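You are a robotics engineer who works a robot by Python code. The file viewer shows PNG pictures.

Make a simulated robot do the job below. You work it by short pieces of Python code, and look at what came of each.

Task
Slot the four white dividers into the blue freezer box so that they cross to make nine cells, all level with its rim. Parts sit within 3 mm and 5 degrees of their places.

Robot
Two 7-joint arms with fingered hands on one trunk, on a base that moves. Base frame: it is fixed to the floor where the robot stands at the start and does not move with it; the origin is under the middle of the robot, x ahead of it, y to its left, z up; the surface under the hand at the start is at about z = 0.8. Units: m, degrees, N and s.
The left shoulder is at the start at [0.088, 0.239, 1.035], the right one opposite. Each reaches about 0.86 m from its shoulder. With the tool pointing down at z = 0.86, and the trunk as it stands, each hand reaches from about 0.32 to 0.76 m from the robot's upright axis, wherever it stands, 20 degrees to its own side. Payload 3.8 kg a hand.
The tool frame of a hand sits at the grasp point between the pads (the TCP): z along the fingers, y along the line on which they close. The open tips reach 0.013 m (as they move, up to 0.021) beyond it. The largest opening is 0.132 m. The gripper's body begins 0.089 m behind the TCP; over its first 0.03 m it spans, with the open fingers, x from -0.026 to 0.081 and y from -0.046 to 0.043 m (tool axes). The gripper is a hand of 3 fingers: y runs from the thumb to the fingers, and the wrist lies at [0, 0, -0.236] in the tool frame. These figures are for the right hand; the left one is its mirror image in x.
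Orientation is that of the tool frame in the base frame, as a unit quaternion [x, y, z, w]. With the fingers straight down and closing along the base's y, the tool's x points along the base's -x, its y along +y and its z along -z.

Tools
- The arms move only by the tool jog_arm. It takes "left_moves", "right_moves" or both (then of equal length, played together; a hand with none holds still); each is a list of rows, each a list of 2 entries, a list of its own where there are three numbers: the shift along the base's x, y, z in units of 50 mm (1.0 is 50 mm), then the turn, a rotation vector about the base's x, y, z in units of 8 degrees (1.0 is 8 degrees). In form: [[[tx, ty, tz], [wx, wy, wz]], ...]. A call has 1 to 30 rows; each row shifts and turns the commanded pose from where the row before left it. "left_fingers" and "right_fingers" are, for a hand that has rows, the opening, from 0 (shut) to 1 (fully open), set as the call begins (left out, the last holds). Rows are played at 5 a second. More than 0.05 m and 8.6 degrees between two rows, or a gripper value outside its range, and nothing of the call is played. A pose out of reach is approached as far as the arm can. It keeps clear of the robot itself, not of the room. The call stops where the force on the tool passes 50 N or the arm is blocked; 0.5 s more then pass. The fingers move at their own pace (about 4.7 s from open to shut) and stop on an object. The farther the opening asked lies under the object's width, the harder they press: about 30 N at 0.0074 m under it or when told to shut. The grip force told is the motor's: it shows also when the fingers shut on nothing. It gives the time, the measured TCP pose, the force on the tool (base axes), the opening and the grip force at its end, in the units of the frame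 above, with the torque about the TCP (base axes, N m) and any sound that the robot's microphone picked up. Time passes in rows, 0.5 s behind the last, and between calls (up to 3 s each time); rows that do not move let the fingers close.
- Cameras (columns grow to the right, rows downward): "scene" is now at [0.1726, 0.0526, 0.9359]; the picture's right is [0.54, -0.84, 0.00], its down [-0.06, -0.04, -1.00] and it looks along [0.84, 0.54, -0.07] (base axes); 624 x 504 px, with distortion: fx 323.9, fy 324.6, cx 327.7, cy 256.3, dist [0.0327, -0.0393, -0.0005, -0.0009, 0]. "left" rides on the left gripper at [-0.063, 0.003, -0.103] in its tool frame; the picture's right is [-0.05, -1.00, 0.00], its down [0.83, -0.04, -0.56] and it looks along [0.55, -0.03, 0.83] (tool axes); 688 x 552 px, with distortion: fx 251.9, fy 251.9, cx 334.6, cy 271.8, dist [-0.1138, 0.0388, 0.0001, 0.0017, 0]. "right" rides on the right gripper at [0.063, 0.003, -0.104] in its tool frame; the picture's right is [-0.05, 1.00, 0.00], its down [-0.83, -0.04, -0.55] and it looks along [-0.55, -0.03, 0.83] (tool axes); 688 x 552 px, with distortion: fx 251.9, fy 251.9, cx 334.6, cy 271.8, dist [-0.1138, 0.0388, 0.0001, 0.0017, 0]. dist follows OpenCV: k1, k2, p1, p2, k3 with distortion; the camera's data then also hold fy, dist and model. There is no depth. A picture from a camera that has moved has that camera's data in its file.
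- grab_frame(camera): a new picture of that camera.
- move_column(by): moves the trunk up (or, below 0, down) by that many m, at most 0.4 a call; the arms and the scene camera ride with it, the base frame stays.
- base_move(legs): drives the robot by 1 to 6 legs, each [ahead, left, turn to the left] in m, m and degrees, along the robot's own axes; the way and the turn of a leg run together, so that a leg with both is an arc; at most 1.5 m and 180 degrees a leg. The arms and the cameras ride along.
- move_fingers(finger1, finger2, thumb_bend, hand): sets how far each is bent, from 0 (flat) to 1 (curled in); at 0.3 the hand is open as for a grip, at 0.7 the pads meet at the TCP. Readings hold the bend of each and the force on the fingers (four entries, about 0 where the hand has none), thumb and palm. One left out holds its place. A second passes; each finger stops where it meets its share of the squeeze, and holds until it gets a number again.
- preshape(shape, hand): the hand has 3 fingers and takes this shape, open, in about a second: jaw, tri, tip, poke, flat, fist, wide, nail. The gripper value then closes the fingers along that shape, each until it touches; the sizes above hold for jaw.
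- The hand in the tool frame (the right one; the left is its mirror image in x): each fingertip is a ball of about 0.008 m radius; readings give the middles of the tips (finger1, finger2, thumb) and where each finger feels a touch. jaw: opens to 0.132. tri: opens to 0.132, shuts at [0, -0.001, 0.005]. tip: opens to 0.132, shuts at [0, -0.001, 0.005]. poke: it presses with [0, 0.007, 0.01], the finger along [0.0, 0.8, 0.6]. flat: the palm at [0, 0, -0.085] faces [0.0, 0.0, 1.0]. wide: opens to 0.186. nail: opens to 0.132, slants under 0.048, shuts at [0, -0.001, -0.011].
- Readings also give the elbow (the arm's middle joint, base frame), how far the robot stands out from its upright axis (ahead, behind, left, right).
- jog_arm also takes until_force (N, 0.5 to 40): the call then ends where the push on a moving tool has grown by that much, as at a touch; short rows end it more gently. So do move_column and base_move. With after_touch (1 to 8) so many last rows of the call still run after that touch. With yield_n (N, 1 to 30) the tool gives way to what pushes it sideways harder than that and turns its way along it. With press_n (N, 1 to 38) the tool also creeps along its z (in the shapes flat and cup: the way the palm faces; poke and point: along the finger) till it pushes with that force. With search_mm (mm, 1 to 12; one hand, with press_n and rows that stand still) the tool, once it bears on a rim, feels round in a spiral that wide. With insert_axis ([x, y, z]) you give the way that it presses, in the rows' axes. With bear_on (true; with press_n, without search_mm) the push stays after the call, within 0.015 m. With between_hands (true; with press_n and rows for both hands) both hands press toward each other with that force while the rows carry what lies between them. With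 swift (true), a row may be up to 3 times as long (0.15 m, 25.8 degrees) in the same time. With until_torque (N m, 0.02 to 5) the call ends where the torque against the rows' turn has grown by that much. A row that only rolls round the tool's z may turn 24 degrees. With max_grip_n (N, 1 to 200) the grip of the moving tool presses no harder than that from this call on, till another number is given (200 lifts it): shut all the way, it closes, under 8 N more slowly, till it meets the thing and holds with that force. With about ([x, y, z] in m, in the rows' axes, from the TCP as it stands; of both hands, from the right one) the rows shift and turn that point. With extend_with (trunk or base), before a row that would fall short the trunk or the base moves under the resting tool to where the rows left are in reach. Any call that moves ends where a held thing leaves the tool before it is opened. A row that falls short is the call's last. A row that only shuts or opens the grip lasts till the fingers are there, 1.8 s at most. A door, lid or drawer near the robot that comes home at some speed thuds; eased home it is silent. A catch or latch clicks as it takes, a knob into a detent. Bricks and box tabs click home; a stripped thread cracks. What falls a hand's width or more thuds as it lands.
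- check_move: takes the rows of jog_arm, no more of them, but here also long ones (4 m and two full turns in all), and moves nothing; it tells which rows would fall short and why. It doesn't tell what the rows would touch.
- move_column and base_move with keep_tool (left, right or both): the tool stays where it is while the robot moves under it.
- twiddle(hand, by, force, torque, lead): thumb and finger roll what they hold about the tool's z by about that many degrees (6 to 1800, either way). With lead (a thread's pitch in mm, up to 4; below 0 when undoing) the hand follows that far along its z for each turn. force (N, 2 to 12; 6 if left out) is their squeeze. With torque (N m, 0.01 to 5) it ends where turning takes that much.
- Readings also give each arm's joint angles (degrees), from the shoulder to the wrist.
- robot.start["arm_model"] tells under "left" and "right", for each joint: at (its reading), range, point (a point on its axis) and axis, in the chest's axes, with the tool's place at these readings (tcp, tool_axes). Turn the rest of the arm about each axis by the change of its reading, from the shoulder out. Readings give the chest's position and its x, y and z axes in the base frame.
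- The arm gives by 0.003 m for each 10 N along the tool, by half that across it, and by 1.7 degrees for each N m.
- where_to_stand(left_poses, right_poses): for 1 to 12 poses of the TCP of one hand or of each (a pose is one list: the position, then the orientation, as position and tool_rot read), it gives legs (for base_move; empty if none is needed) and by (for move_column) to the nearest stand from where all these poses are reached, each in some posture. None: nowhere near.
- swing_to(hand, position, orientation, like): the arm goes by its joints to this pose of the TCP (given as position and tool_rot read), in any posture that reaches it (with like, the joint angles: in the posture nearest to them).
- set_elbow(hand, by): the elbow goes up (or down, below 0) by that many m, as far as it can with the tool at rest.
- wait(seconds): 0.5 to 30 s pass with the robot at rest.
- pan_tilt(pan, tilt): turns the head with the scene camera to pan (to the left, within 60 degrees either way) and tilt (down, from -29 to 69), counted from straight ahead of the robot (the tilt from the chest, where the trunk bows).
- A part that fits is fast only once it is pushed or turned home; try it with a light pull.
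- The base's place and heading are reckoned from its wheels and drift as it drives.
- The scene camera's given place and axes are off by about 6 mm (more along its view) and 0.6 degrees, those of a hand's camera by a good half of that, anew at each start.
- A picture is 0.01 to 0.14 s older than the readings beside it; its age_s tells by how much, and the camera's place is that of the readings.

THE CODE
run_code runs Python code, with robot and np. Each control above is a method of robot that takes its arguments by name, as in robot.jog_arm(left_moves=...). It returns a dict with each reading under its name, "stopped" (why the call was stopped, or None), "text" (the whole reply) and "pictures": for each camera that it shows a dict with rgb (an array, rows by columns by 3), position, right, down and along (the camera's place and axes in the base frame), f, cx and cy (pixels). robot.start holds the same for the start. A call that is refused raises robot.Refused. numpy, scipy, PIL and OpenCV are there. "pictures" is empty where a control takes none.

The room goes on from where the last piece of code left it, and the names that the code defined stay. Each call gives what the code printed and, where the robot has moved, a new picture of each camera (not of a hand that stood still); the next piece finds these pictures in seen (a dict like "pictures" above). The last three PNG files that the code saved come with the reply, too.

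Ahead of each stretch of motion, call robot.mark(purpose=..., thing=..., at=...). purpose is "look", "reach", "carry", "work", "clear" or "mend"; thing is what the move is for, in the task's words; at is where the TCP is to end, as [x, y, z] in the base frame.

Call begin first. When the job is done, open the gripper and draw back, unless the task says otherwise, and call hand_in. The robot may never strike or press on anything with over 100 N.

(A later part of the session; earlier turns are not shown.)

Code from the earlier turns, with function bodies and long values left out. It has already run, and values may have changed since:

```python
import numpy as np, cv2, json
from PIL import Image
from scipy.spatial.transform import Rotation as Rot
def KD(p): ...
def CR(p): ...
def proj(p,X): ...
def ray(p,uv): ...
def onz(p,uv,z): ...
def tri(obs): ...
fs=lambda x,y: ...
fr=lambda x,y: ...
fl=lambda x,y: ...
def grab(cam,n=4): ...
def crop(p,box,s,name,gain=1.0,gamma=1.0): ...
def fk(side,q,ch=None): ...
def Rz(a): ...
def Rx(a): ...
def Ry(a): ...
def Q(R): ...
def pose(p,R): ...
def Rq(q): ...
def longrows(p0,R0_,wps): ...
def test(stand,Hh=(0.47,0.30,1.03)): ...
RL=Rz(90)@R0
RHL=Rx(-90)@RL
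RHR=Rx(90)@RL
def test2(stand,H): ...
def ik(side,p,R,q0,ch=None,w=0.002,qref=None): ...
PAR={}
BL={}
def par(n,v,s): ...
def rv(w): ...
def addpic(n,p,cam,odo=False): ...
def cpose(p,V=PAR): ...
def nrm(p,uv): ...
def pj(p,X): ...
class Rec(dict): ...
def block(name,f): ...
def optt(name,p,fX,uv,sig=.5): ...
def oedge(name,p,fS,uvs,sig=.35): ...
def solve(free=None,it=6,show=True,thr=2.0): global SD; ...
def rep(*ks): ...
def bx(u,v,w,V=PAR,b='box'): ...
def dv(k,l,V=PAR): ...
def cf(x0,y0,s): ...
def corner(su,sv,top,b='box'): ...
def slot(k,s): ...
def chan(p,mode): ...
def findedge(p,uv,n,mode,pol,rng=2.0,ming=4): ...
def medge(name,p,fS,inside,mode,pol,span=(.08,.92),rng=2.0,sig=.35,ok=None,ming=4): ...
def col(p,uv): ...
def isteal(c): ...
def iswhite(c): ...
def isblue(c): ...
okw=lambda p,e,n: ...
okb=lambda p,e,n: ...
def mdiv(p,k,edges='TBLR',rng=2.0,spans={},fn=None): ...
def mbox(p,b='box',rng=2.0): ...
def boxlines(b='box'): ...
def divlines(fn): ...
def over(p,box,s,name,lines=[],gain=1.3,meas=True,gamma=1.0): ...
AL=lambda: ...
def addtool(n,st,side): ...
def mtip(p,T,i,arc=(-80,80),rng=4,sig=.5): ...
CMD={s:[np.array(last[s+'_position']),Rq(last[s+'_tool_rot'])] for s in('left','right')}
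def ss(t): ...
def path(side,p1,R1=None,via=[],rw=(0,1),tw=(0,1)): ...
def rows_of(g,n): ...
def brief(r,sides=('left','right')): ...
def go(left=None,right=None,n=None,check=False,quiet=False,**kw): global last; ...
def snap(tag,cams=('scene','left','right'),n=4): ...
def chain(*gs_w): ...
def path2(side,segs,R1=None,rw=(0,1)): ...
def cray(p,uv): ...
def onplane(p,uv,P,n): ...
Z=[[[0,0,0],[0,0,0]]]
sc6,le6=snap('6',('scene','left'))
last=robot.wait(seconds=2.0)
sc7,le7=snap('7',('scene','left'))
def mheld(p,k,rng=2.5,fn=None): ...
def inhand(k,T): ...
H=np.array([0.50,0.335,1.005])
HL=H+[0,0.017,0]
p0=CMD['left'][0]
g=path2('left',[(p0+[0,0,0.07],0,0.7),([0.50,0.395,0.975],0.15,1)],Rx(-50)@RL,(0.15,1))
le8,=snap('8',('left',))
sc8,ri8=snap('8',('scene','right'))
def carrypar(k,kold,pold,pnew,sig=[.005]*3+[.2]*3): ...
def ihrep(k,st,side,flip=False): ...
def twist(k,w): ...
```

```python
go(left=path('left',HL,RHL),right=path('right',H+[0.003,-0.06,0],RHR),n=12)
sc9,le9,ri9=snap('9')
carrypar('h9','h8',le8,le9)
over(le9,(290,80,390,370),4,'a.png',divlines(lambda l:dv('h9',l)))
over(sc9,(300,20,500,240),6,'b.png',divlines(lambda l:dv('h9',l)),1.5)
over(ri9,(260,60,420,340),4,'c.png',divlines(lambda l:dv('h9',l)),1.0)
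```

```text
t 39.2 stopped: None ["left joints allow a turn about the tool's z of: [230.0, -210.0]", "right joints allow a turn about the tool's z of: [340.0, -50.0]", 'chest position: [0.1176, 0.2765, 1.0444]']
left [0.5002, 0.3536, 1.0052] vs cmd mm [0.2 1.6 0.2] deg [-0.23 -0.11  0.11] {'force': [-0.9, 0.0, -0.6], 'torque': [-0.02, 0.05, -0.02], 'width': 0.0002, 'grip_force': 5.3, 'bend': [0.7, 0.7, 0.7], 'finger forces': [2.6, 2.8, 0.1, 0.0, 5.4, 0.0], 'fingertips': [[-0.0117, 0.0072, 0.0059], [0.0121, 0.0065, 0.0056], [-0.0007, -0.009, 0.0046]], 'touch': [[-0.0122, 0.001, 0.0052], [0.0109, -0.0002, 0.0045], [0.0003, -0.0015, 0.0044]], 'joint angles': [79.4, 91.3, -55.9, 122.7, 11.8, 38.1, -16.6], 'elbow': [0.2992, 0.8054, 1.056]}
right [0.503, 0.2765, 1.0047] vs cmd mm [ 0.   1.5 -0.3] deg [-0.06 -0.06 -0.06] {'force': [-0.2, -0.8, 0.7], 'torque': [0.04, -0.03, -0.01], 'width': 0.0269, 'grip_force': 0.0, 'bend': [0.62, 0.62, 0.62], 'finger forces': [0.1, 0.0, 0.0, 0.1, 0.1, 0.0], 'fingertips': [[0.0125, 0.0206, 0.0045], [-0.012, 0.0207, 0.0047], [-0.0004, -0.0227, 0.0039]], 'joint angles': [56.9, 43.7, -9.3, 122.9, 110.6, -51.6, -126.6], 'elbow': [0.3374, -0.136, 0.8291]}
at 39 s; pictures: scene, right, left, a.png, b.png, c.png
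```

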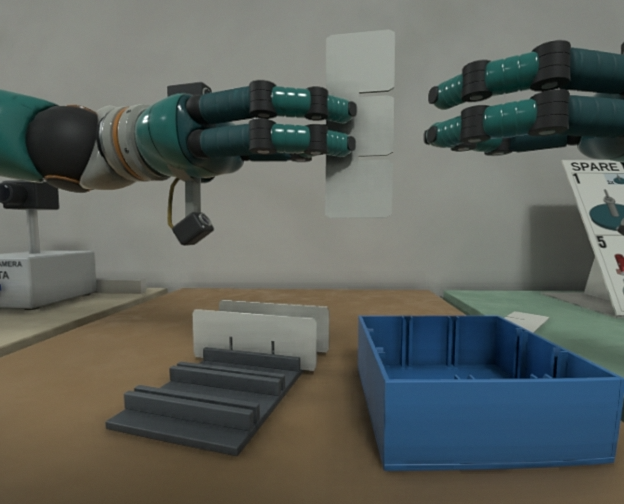

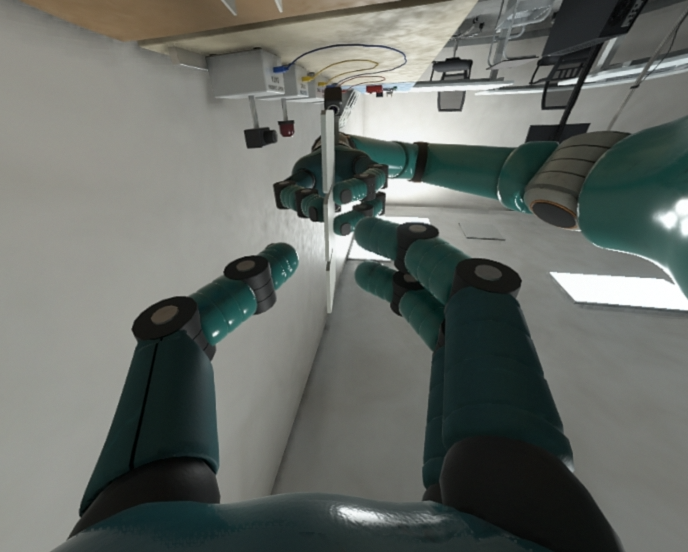

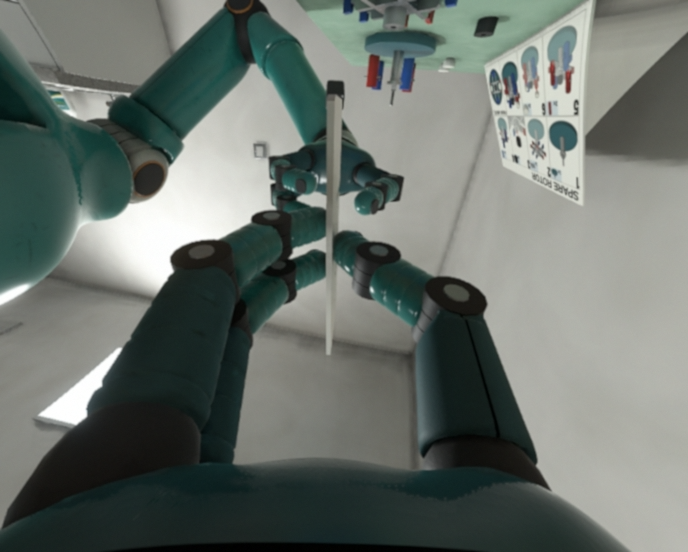

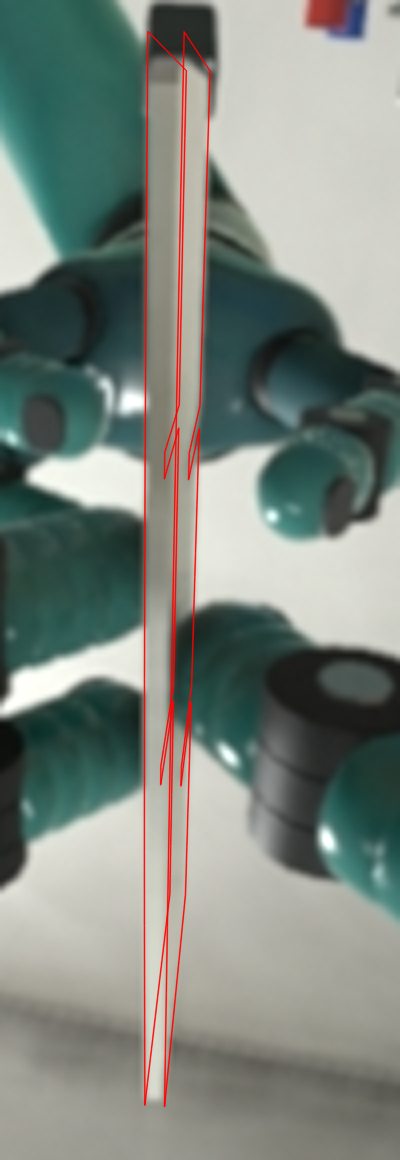

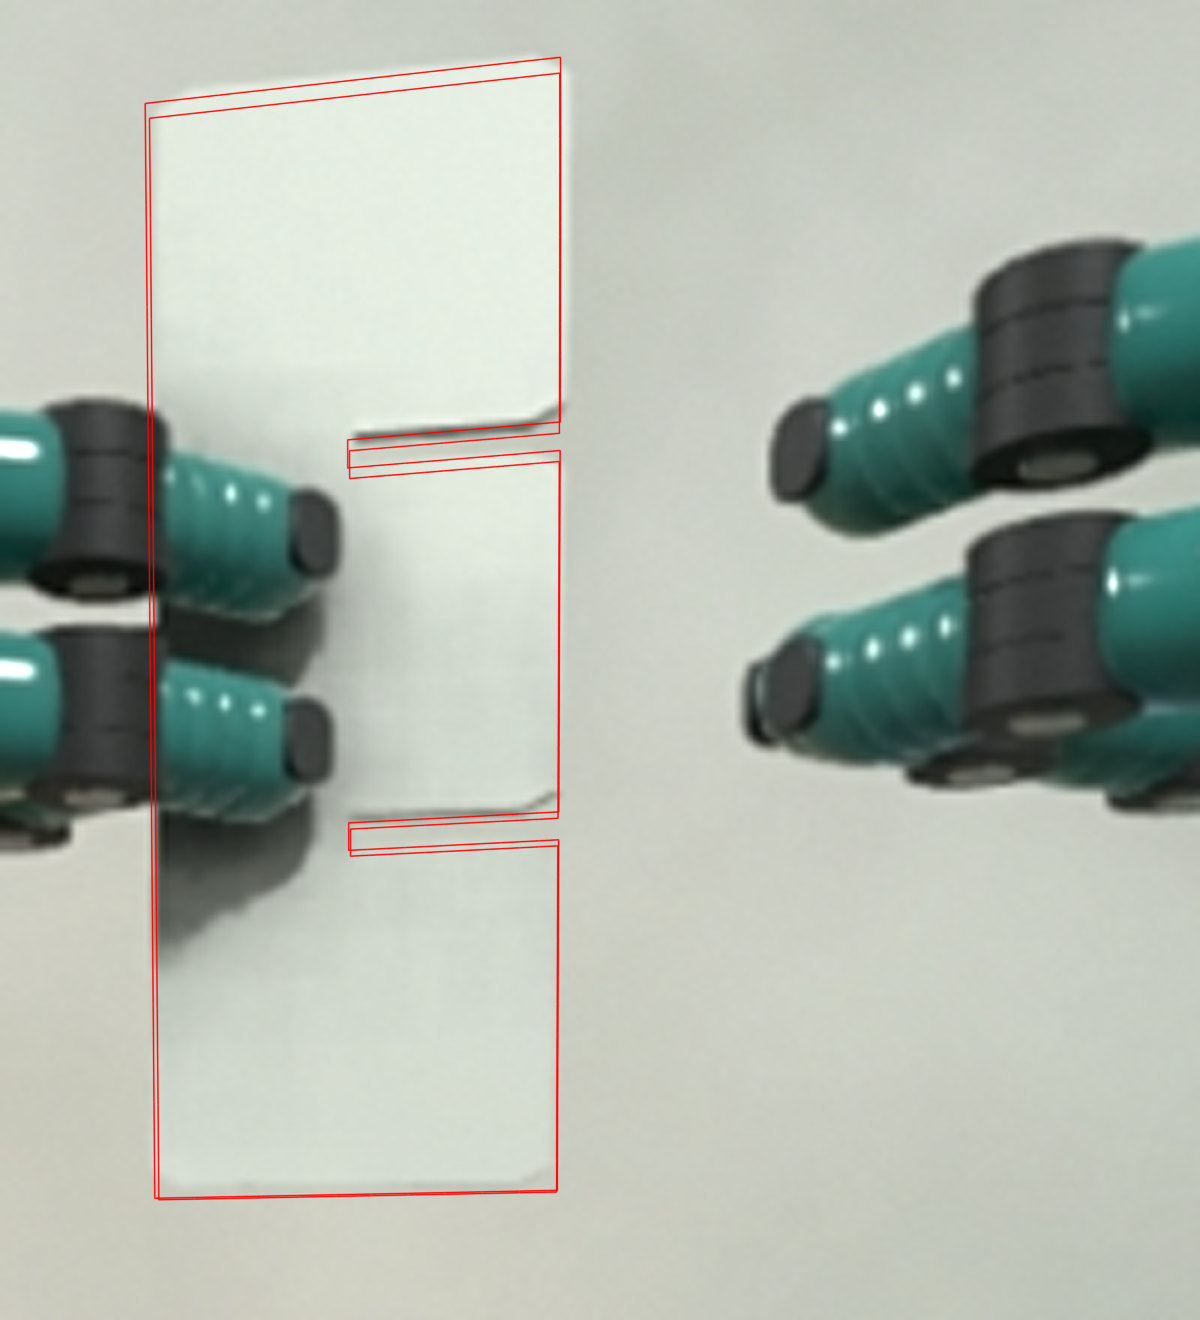

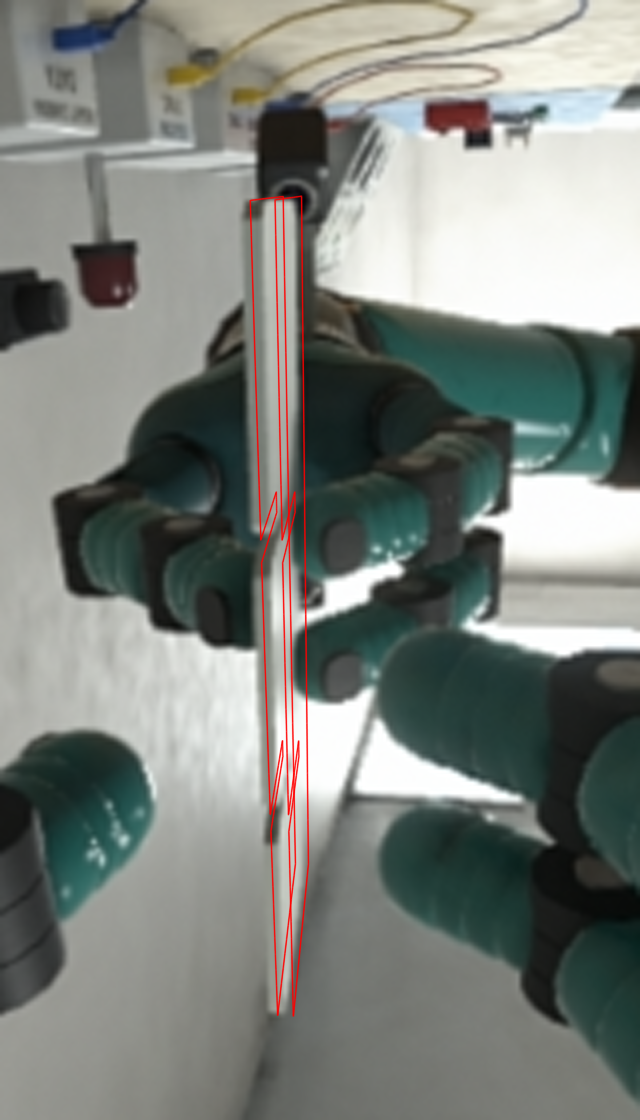

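```python
mbox(sc9)
for kk in('d2','d3'): mdiv(sc9,kk,'L' if kk=='d2' else 'TR')
for rng in(3,2):
    mdiv(sc9,'h9','TBLR',rng);mheld(le9,'h9',rng);BL.pop('le9:h9near',None);mheld(ri9,'h9',rng);BL.pop('ri9:h9near',None);solve(free=['h9','n_sc9','n_le9','n_ri9'],it=3)
ihrep('h9',last,'left');ihrep('h9',last,'right');rep('h9','n_ri9','n_le9')
def grip_pose(k,edge,ysign,depth=0.013,tilt=3.5,along=0.0):
    Rp=rv(PAR[k][3:]);s=1 if edge=='slot' else -1
    z=s*Rp[:,2];y=ysign*Rp[:,0];Rt=np.array([np.cross(y,z),y,z]).T@Rx(-tilt)
    return dv(k,[0,along,-s*(PAR['dd'][1]-depth)])-Rt@[0,-.0003,.005],Rt
pR,RR=grip_pose('h9','slot',-1);print(pR,RR)
assert np.linalg.norm(pR-[0.503,0.320,1.006])<0.004
robot.mark(purpose="reach",thing="second white divider (right hand takes its slotted edge)",at=pR.tolist())
go(right=path('right',pR+[0,-0.0008,0],RR,rw=(0,0.7)),n=7,right_fingers=0.12)
r=robot.jog_arm(right_moves=Z*2,right_fingers=0.0,max_grip_n=5);last=r;brief(r)
```

```text
bad: [('sc9:h9R', 2.5), ('ri9:h9f-1', 4.0), ('ri9:h9s1', 3.1)]
bad: [('sc9:h9R', 2.8)]
h9 in hand mm [ 2.6 -1.4 16.8] rot about tool xyz deg [ 1.2  -0.06 -2.32]
h9 in hand mm [-3.2  1.5 60.3] rot about tool xyz deg [-1.37  0.11  2.27]
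h9 [ 0.5016  0.3368  1.0079 -1.5735  0.0123  0.0483] +- [0.0003 0.0002 0.0002 0.0026 0.0034 0.0033]
n_ri9 [ 0.0003 -0.0002  0.0002  0.0002  0.0001  0.    ] +- [0.0003 0.0004 0.0004 0.001  0.001  0.001 ]
n_le9 [ 0.0011 -0.0001 -0.0001  0.0001  0.0008  0.0005] +- [0.0003 0.0004 0.0004 0.001  0.001  0.001 ]
[0.502  0.3207 1.0079] [[-0.0385 -0.9957 -0.0839]
 [-0.0034 -0.0838  0.9965]
 [-0.9993  0.0387 -0.0001]]
t 40.9 stopped: None ["right joints allow a turn about the tool's z of: [340.0, -50.0]", 'chest position: [0.1177, 0.2765, 1.0438]']
left [0.5002, 0.3538, 1.0051] vs cmd mm [0.2 1.8 0.1] deg [-0.11 -0.23  0.11] {'force': [-0.2, -0.9, -0.4], 'torque': [0.01, 0.0, 0.01], 'width': 0.0002, 'grip_force': 5.3, 'bend': [0.7, 0.7, 0.7], 'finger forces': [2.5, 2.8, 0.0, 0.0, 5.2, 0.0], 'fingertips': [[-0.0117, 0.0072, 0.0059], [0.0121, 0.0065, 0.0056], [-0.0007, -0.009, 0.0046]], 'touch': [[-0.0123, 0.0012, 0.0048], [0.0116, -0.0005, 0.0049], [0.0001, -0.0027, 0.0048]], 'joint angles': [79.5, 91.4, -55.9, 122.7, 11.7, 38.1, -16.4], 'elbow': [0.2992, 0.8054, 1.056]}
right [0.5014, 0.3205, 1.0072] vs cmd mm [-0.6  0.6 -0.7] deg [-0.12 -0.16 -0.11] {'force': [0.9, 0.1, 0.0], 'torque': [-0.01, -0.01, 0.0], 'width': 0.0152, 'grip_force': 0.1, 'bend': [0.65, 0.65, 0.65], 'finger forces': [0.1, 0.0, 0.0, 0.0, 0.0, 0.1], 'fingertips': [[0.0115, 0.0158, 0.0054], [-0.0121, 0.0159, 0.005], [-0.0001, -0.0168, 0.0038]], 'joint angles': [63.9, 39.7, -16.2, 118.5, 109.8, -51.5, -124.9], 'elbow': [0.3706, -0.1057, 0.8355]}
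t 42.2 stopped: None ["right joints allow a turn about the tool's z of: [340.0, -50.0]", 'chest position: [0.1177, 0.2765, 1.0438]']
left [0.5001, 0.3536, 1.0051] vs cmd mm [0.1 1.6 0.1] deg [-0.06 -0.06 -0.17] {'force': [0.2, -0.5, 0.4], 'mean force': [-0.3, 0.0, -0.26], 'torque': [-0.01, 0.0, -0.03], 'width': 0.0002, 'grip_force': 4.8, 'bend': [0.7, 0.7, 0.7], 'finger forces': [2.7, 2.9, 0.0, 0.1, 5.2, 0.1], 'fingertips': [[-0.0117, 0.0072, 0.0059], [0.0121, 0.0065, 0.0056], [-0.0007, -0.009, 0.0046]], 'touch': [[-0.0125, 0.0007, 0.0051], [0.0108, 0.0002, 0.0062], [0.0, -0.0017, 0.0045]], 'joint angles': [79.6, 91.4, -55.9, 122.7, 11.7, 38.1, -16.4], 'elbow': [0.2992, 0.8054, 1.056]}
right [0.5015, 0.3205, 1.0073] vs cmd mm [-0.5  0.6 -0.6] deg [-0.14  0.07 -0.34] {'force': [0.2, -0.8, -0.2], 'mean force': [0.46, 0.03, 0.09], 'torque': [-0.01, 0.02, -0.01], 'width': 0.0001, 'grip_force': 5.0, 'bend': [0.7, 0.7, 0.7], 'finger forces': [1.9, 1.8, 0.0, 0.0, 4.2, 0.0], 'fingertips': [[0.0125, 0.0067, 0.0054], [-0.0117, 0.008, 0.0047], [-0.0001, -0.0082, 0.0043]], 'touch': [[0.0111, 0.0009, 0.0051], [-0.0115, 0.0011, 0.0055], [-0.0003, -0.0008, 0.0036]], 'joint angles': [63.9, 39.7, -16.2, 118.5, 109.8, -51.5, -124.9], 'elbow': [0.3706, -0.1057, 0.8355]}
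at 42 s; pictures: scene, right, left
```

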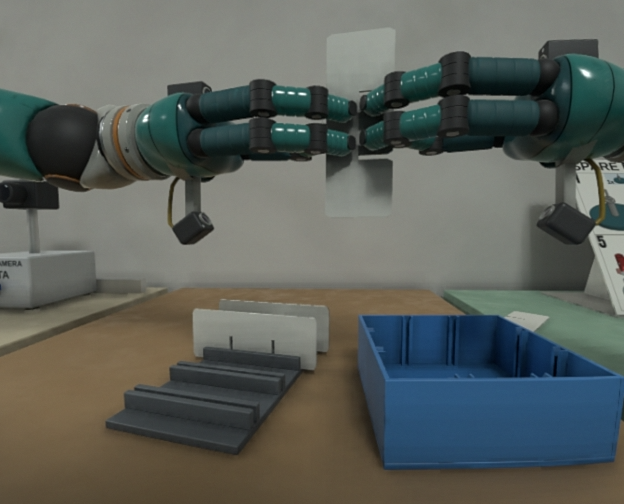

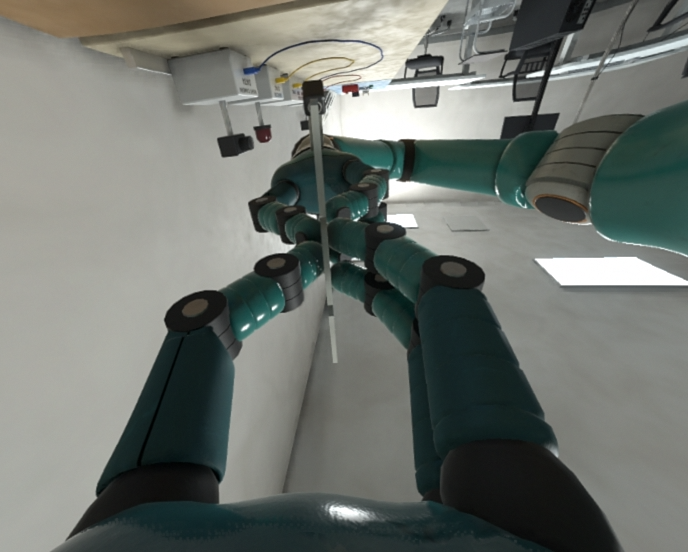

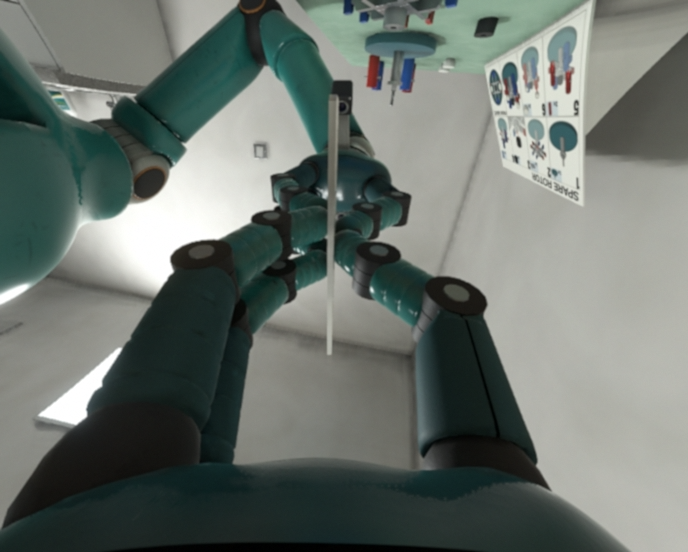

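```python
WL=np.array([0.50,0.42,1.005])
robot.mark(purpose="clear",thing="second white divider",at=WL.tolist())
go(left=path('left',WL,tw=(0.3,1)),n=10,left_fingers=0.2)
sc10,le10,ri10=snap('10')
par('h10',PAR['h9'],[.003]*3+[.1]*3);mbox(sc10)
for rng in(4,3,2):
    mdiv(sc10,'h10','TBLR',rng);mheld(le10,'h10',rng);BL.pop('le10:h10near',None);mheld(ri10,'h10',rng);BL.pop('ri10:h10near',None);solve(free=['h10','n_sc10','n_le10','n_ri10'],it=3)
ihrep('h10',last,'right');rep('h10')
over(ri10,(270,80,390,380),4,'a.png',divlines(lambda l:dv('h10',l)));over(le10,(270,80,390,380),4,'b.png',divlines(lambda l:dv('h10',l)))
```

```text
t 45.6 stopped: None ["left joints allow a turn about the tool's z of: [230.0, -200.0]", 'chest position: [0.1177, 0.2765, 1.0438]']
left [0.5008, 0.4218, 1.0054] vs cmd mm [0.8 1.8 0.4] deg [-0.  0. -0.] {'force': [-0.5, 0.1, 0.0], 'torque': [-0.03, 0.02, 0.0], 'width': 0.0248, 'grip_force': 0.1, 'bend': [0.62, 0.62, 0.63], 'finger forces': [0.0, 0.0, 0.1, 0.0, 0.1, 0.0], 'fingertips': [[-0.0129, 0.021, 0.0068], [0.012, 0.0208, 0.0056], [0.0, -0.0219, 0.0042]], 'joint angles': [75.7, 100.5, -56.9, 117.7, 16.2, 52.2, -20.7], 'elbow': [0.2603, 0.8196, 1.0885]}
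right [0.5014, 0.3203, 1.0072] vs cmd mm [-0.6  0.4 -0.7] deg [-0.13  0.07 -0.11] {'force': [0.4, -0.8, 0.1], 'torque': [0.01, -0.03, -0.01], 'width': 0.0001, 'grip_force': 5.1, 'bend': [0.7, 0.7, 0.7], 'finger forces': [2.2, 1.9, 0.1, 0.0, 4.2, 0.1], 'fingertips': [[0.0125, 0.0067, 0.0054], [-0.0117, 0.008, 0.0047], [-0.0001, -0.0082, 0.0043]], 'touch': [[0.011, 0.0009, 0.0058], [-0.0118, 0.0007, 0.0056], [0.0002, -0.0008, 0.0043]], 'joint angles': [63.9, 39.7, -16.2, 118.5, 109.8, -51.5, -124.9], 'elbow': [0.3706, -0.1057, 0.8355]}
bad: [('sc10:h10R', 3.6), ('le10:h10s1', 5.3)]
bad: [('ri10:h10s1', 5.5)]
bad: []
h10 in hand mm [-0.6 -1.9 16. ] rot about tool xyz deg [ 4.89 -0.03 -0.9 ]
h10 [ 0.502   0.3364  1.0077 -1.5752  0.0215  0.0164] +- [0.0004 0.0002 0.0002 0.003  0.003  0.0028]
at 46 s; pictures: scene, left, a.png, b.png
```

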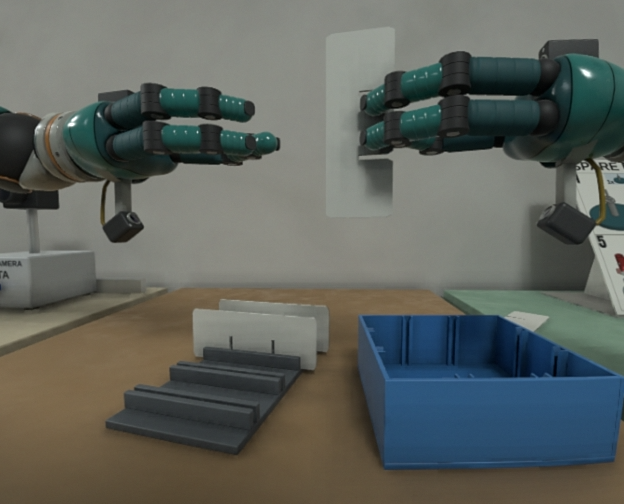

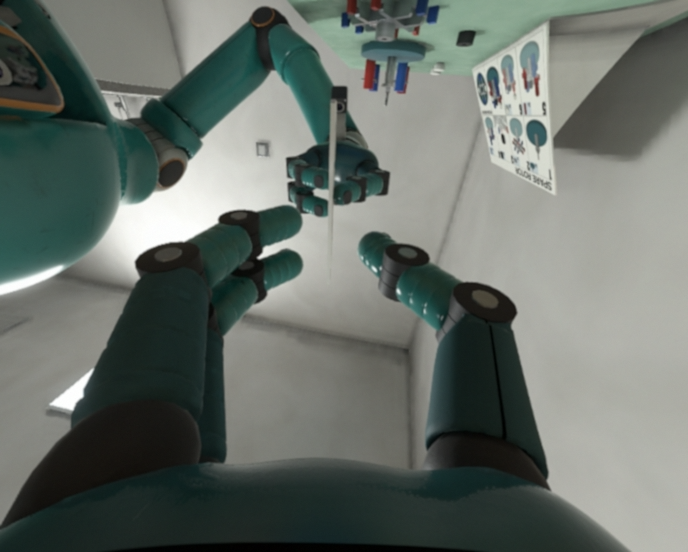

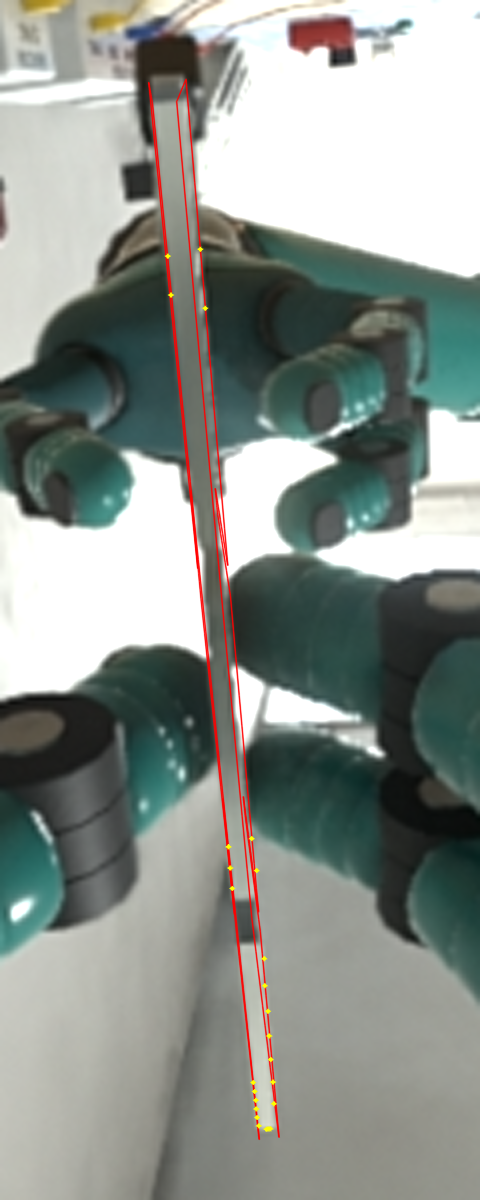

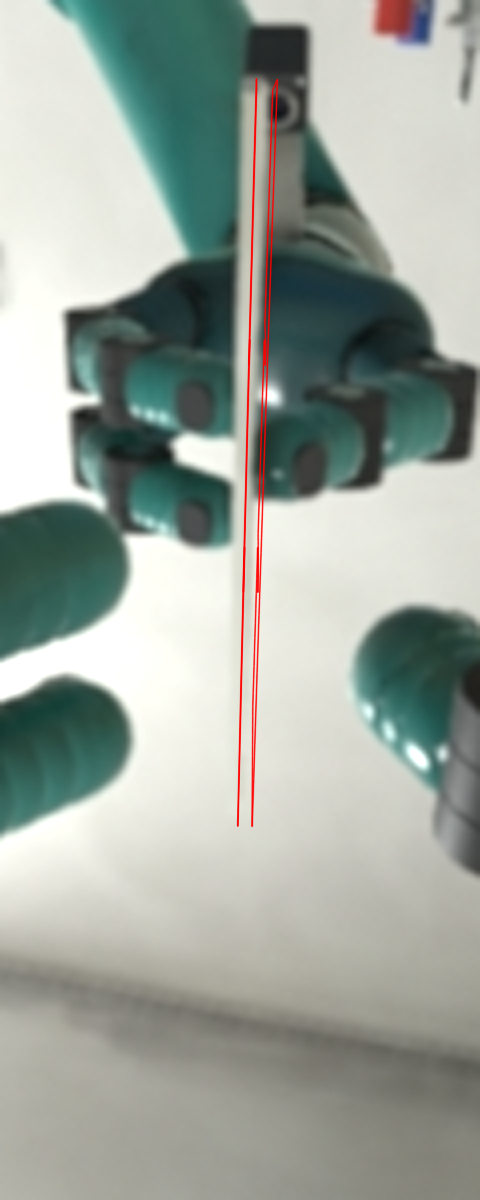

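```python
Rb=lambda b='box':rv([0,0,PAR[b][3]])
def target(kind,s,lift,xdir,b='box'):
    g=0.022;zc=PAR['bd'][1]-PAR['dd'][1]+lift
    if kind=='low': x=np.array([0,xdir,0.]);z=np.array([0,0,-1.]);c=bx(0,s*g,zc,b=b)
    else: x=np.array([xdir,0,0.]);z=np.array([0,0,1.]);c=bx(s*g,0,zc,b=b)
    return c,Rb(b)@np.array([x,np.cross(z,x),z]).T
c,Rp=target('low',-1,0.0482+0.012,-1)
N=np.array([[0,1,0],[-1,0,0],[0,0,1.]]);M=rv(np.radians([3,0,-1]))@N
Rt=Rp@M.T;pt=c-Rt@[-.0006,-.001,.016]
print(pt,Rt)
robot.mark(purpose="carry",thing="second white divider",at=(pt-[0,0,0.06]).tolist())
g=path2('right',[([0.52,0.255,0.975],0,0.75),(pt,0.4,1)],Rt,(0.03,0.92))
go(right=g,n=30)
sc11,le11,ri11=snap('11')
```

```text
[0.5258 0.2411 0.9038] [[-0.9732 -0.2296 -0.0125]
 [-0.2299  0.9719  0.0508]
 [ 0.0005  0.0523 -0.9986]]
t 51.7 stopped: None ["right joints allow a turn about the tool's z of: [190.0, -150.0]", 'chest position: [0.1177, 0.2765, 1.0438]']
left [0.5012, 0.422, 1.0065] vs cmd mm [1.2 2.  1.5] deg [-0.06 -0.06  0.06] {'force': [-0.9, 0.4, 0.7], 'torque': [-0.03, 0.01, 0.01], 'width': 0.0248, 'grip_force': 0.1, 'bend': [0.62, 0.62, 0.63], 'finger forces': [0.0, 0.1, 0.1, 0.0, 0.0, 0.0], 'fingertips': [[-0.0129, 0.021, 0.0068], [0.012, 0.0208, 0.0056], [0.0, -0.0219, 0.0042]], 'joint angles': [75.6, 100.6, -56.9, 117.7, 16.2, 52.3, -20.8], 'elbow': [0.2603, 0.8196, 1.0885]}
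right [0.5251, 0.2418, 0.9058] vs cmd mm [-0.7  0.7  2. ] deg [ 0.23  0.   -0.19] {'force': [0.8, 0.5, 0.1], 'torque': [0.0, 0.0, 0.0], 'width': 0.0001, 'grip_force': 5.4, 'bend': [0.7, 0.7, 0.7], 'finger forces': [2.2, 2.1, 0.0, 0.1, 4.3, 0.0], 'fingertips': [[0.0125, 0.0067, 0.0054], [-0.0117, 0.008, 0.0047], [-0.0001, -0.0082, 0.0043]], 'touch': [[0.0116, 0.001, 0.0045], [-0.0113, 0.0014, 0.0048], [-0.0002, -0.0009, 0.0052]], 'joint angles': [113.8, 47.9, -58.6, 106.4, 97.2, -100.8, -18.1], 'elbow': [0.4723, -0.0562, 1.0678]}
at 52 s; pictures: scene, right, left
```

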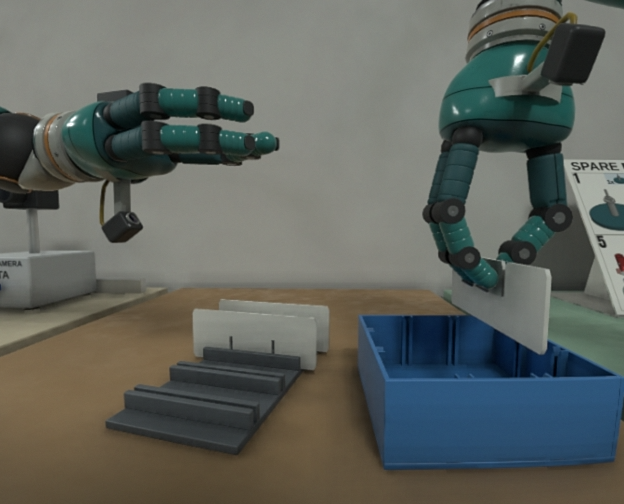

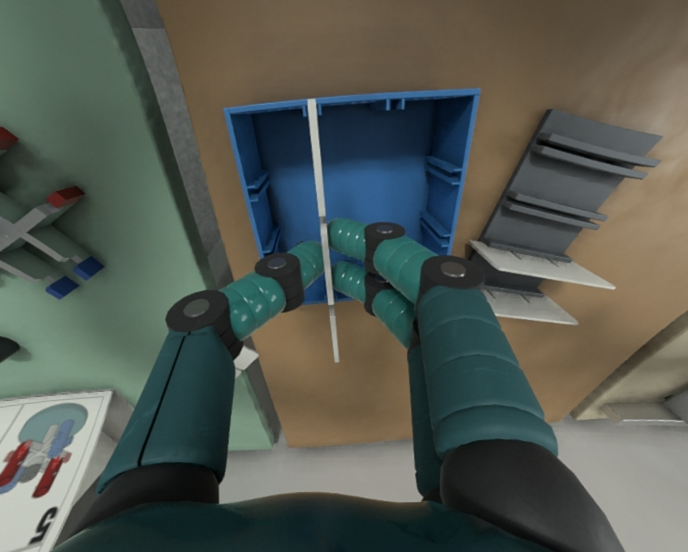

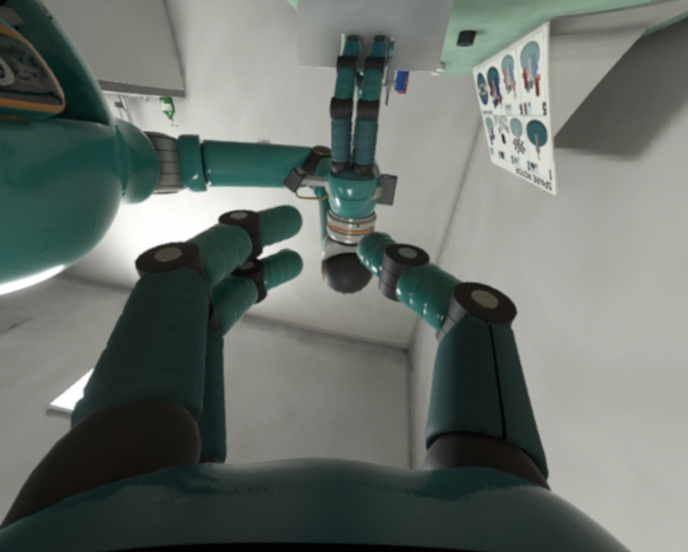

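```python
def relrep(k,c,Rp,b='box'):
    print(k,'vs target, box axes mm',(Rb(b).T@(PAR[k][:3]-c)*1e3).round(2),'deg',(Rb(b).T@np.degrees(Rot.from_matrix(rv(PAR[k][3:])@Rp.T).as_rotvec())).round(2),'sd',SD.get(k))
par('h11',np.r_[c+[0,0,.002],Rot.from_matrix(Rp).as_rotvec()],[.004]*3+[.15]*3)
for rng in(4,3,2):
    mbox(sc11,rng=rng);mbox(ri11,rng=rng)
    for kk in('d2','d3'): mdiv(ri11,kk,'TL',rng);mdiv(sc11,kk,'L' if kk=='d2' else 'TR')
    mdiv(sc11,'h11','TBLR',rng);mheld(ri11,'h11',rng);solve(free=['h11','n_sc11','n_ri11','ch'],it=3)
relrep('h11',c,Rp);ihrep('h11',last,'right');rep('n_sc11','n_ri11','ch')
LL=boxlines()+divlines(lambda l:dv('h11',l))
over(ri11,(210,75,500,375),5,'a.png',LL);over(sc11,(420,245,600,400),8,'b.png',LL,1.5);over(le11,(280,0,470,90),7,'c.png',LL)
```

```text
bad: []
bad: []
bad: []
h11 vs target, box axes mm [-0.77  0.77  1.02] deg [-0.22 -0.21 -0.14] sd [0.0001 0.0001 0.0001 0.003  0.0023 0.0044]
h11 in hand mm [-0.3 -1.3 17. ] rot about tool xyz deg [ 3.44 -0.16 -1.06]
n_sc11 [ 0.      0.0002 -0.0001 -0.0002 -0.0004  0.0001] +- [0.0002 0.0002 0.0002 0.0007 0.0008 0.0007]
n_ri11 [-0.0003 -0.0006 -0.      0.0004  0.0003 -0.0001] +- [0.0002 0.0002 0.0001 0.0008 0.0009 0.0004]
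ch [0.0022 0.0038] +- [0.0002 0.0009]
at 52 s; pictures: a.png, b.png, c.png
```

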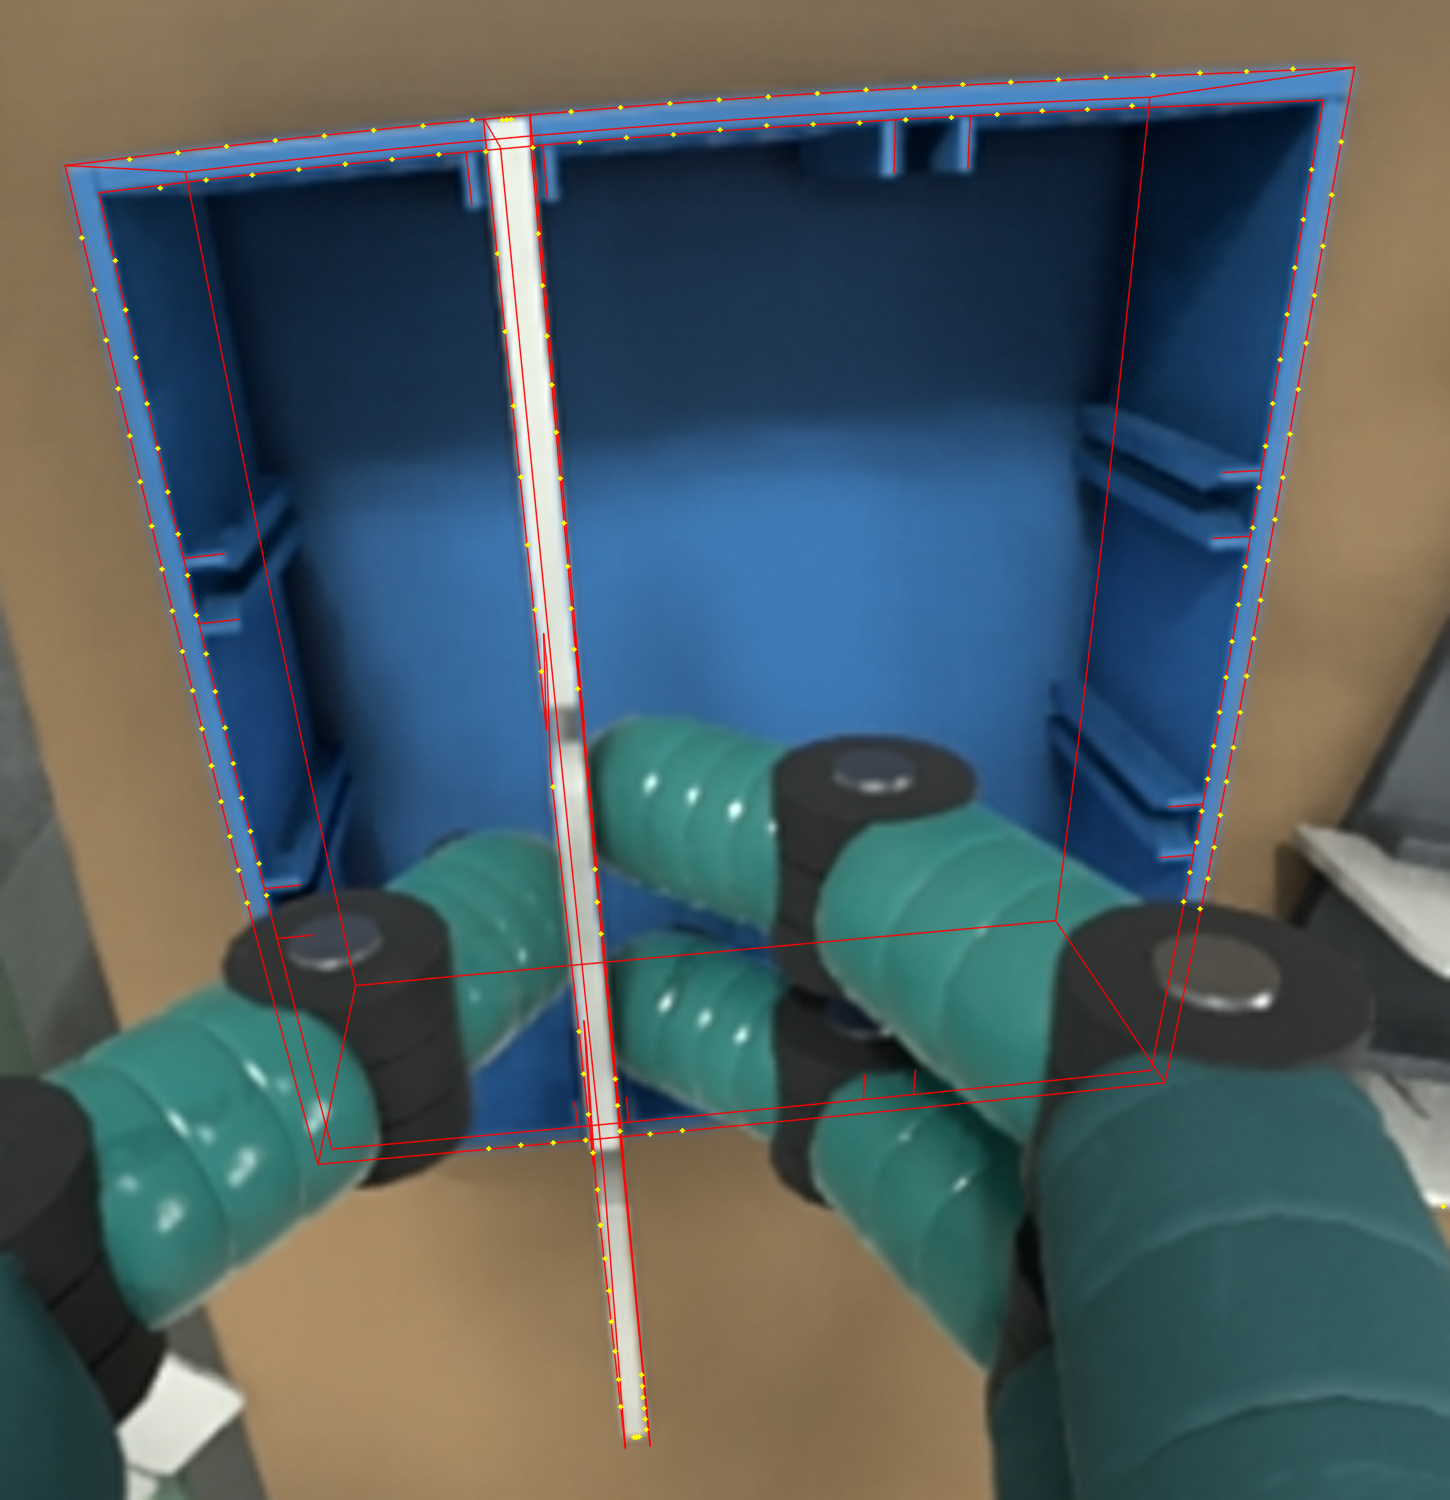

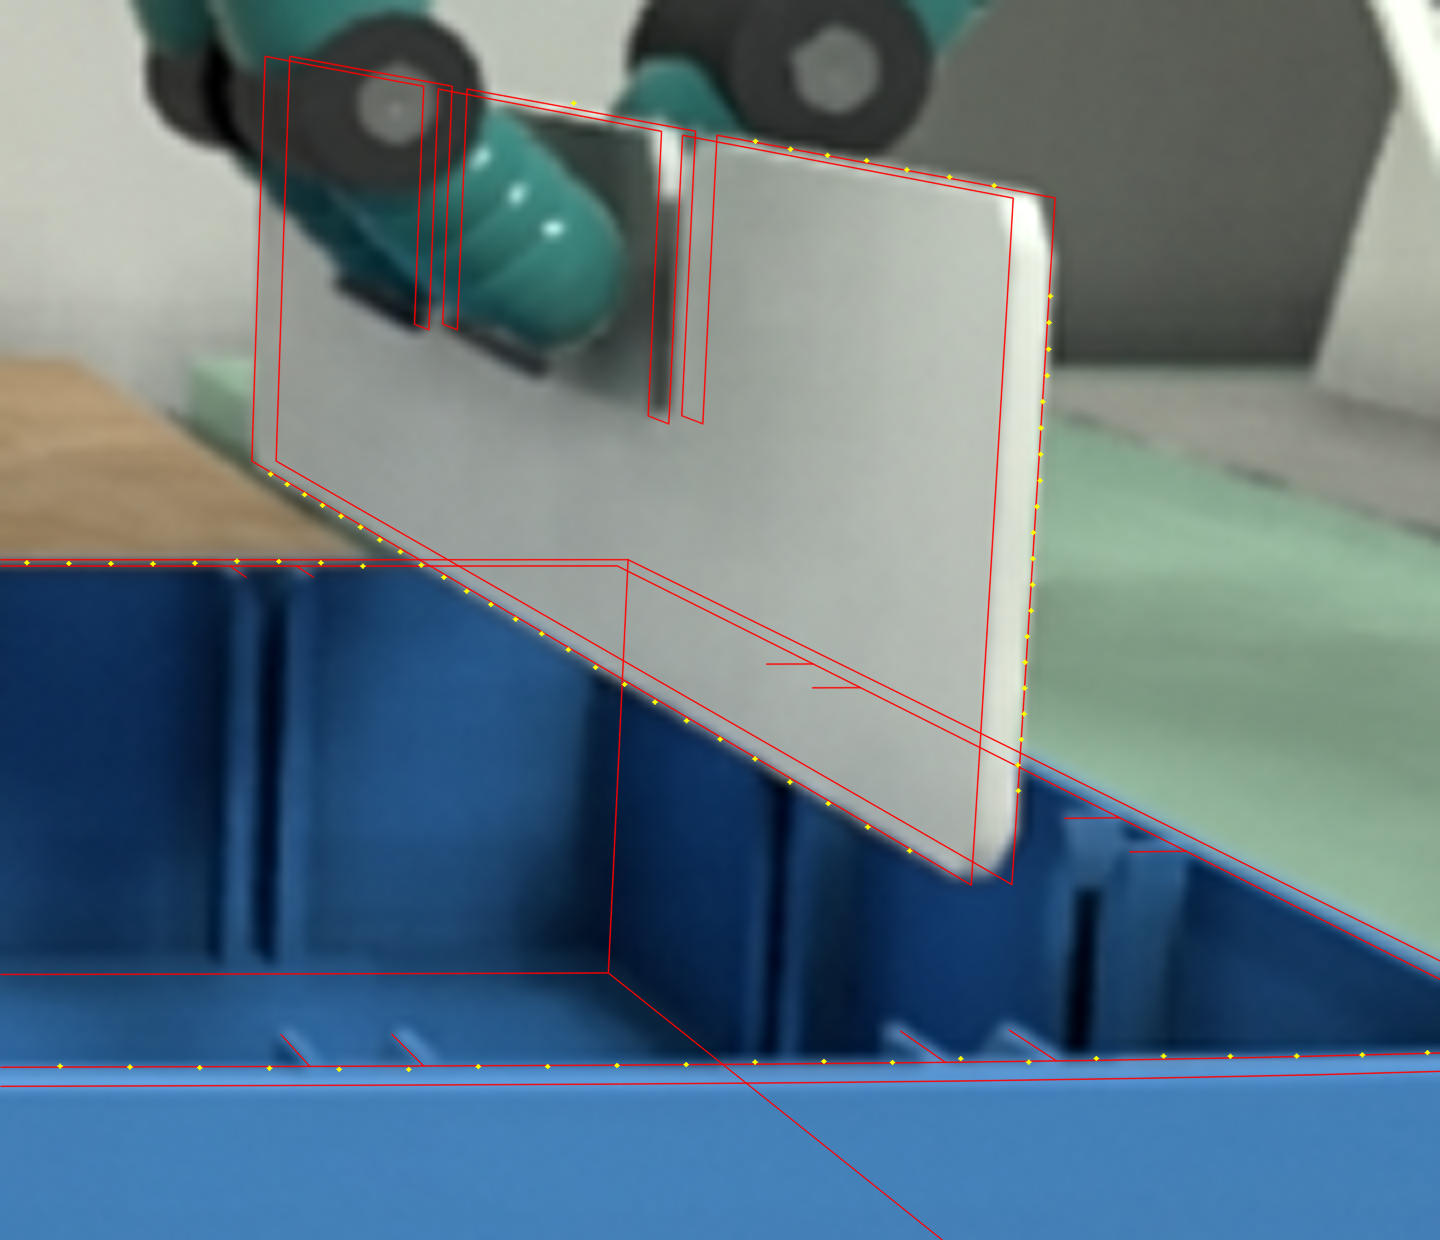

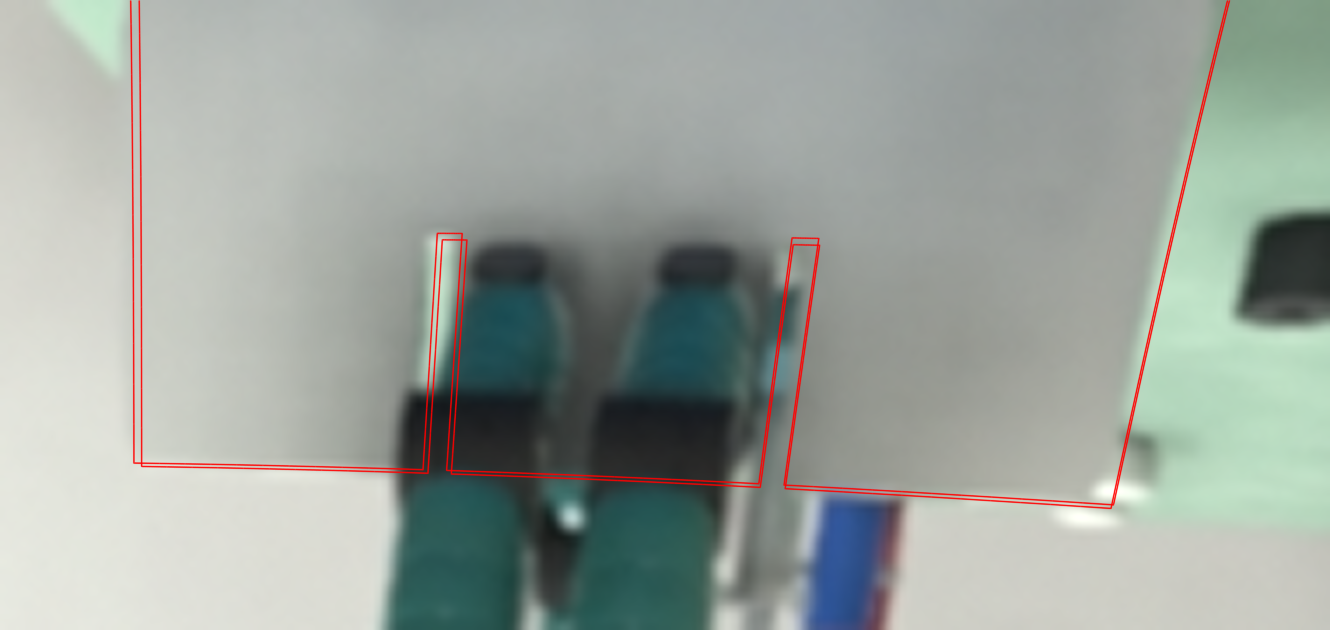

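```python
TR11=addtool('R11',last,'right')
def totool(T,X):
    o=T([0,0,0]);return np.array([T(e)-o for e in np.eye(3)])@(X-o)
f=cf(420,245,8);ex=TR11([1,0,0])-TR11([0,0,0])
for uv,x in(((397,105),.022),((310,105),.022),((835,70),.011),((932,70),.011)): print(totool(TR11,onplane(sc11,f(*uv),TR11([x,0,0]),ex)))
def corrected(side,k,c,Rp):
    dR=Rp@rv(PAR[k][3:]).T;p,R=CMD[side];return c+dR@(p-PAR[k][:3]),dR@R
c0,Rp=target('low',-1,0.0,-1)
pe,Re=corrected('right','h11',c0,Rp);p0=CMD['right'][0]
robot.mark(purpose="carry",thing="second white divider",at=pe.tolist())
g=path2('right',[([pe[0],pe[1],p0[2]],0,0.2),(pe+[0,0,0.0005],0,1)],Re,(0,0.2))
go(right=g,n=28,until_force=3.0)
sc12,ri12=snap('12',('scene','right'))
```

```text
[ 0.022   0.0245 -0.008 ]
[ 0.022   0.0318 -0.0076]
[ 0.011  -0.0184 -0.0126]
[ 0.011  -0.0269 -0.0131]
t 57.5 stopped: None ["right joints allow a turn about the tool's z of: [190.0, -150.0]", 'chest position: [0.1175, 0.2765, 1.0439]']
left [0.5011, 0.422, 1.0066] vs cmd mm [1.1 2.  1.6] deg [-0.06 -0.06  0.17] {'force': [-0.1, 0.2, 0.2], 'torque': [0.0, -0.03, 0.02], 'width': 0.0248, 'grip_force': 0.0, 'bend': [0.62, 0.62, 0.63], 'finger forces': [0.0, 0.1, 0.0, 0.1, 0.0, 0.0], 'fingertips': [[-0.0129, 0.021, 0.0068], [0.012, 0.0208, 0.0056], [0.0, -0.0219, 0.0042]], 'joint angles': [75.6, 100.6, -56.9, 117.7, 16.2, 52.3, -20.8], 'elbow': [0.2603, 0.8196, 1.0885]}
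right [0.525, 0.2402, 0.8436] vs cmd mm [-1.8 -0.3  0.5] deg [ 0.07 -0.26 -0.22] {'force': [0.1, 0.2, 2.1], 'torque': [0.0, 0.0, -0.02], 'width': 0.0001, 'grip_force': 4.7, 'bend': [0.7, 0.7, 0.71], 'finger forces': [2.4, 2.5, 0.0, 0.0, 5.2, 0.1], 'fingertips': [[0.0122, 0.0079, 0.005], [-0.0117, 0.008, 0.0047], [-0.0001, -0.0082, 0.0043]], 'touch': [[0.0114, 0.0013, 0.004], [-0.0117, 0.0021, 0.0049], [0.0, -0.0006, 0.0037]], 'joint angles': [107.6, 47.3, -61.7, 108.5, 90.6, -96.3, -18.6], 'elbow': [0.4698, -0.0616, 1.0305]}
at 58 s; pictures: scene, right, left
```

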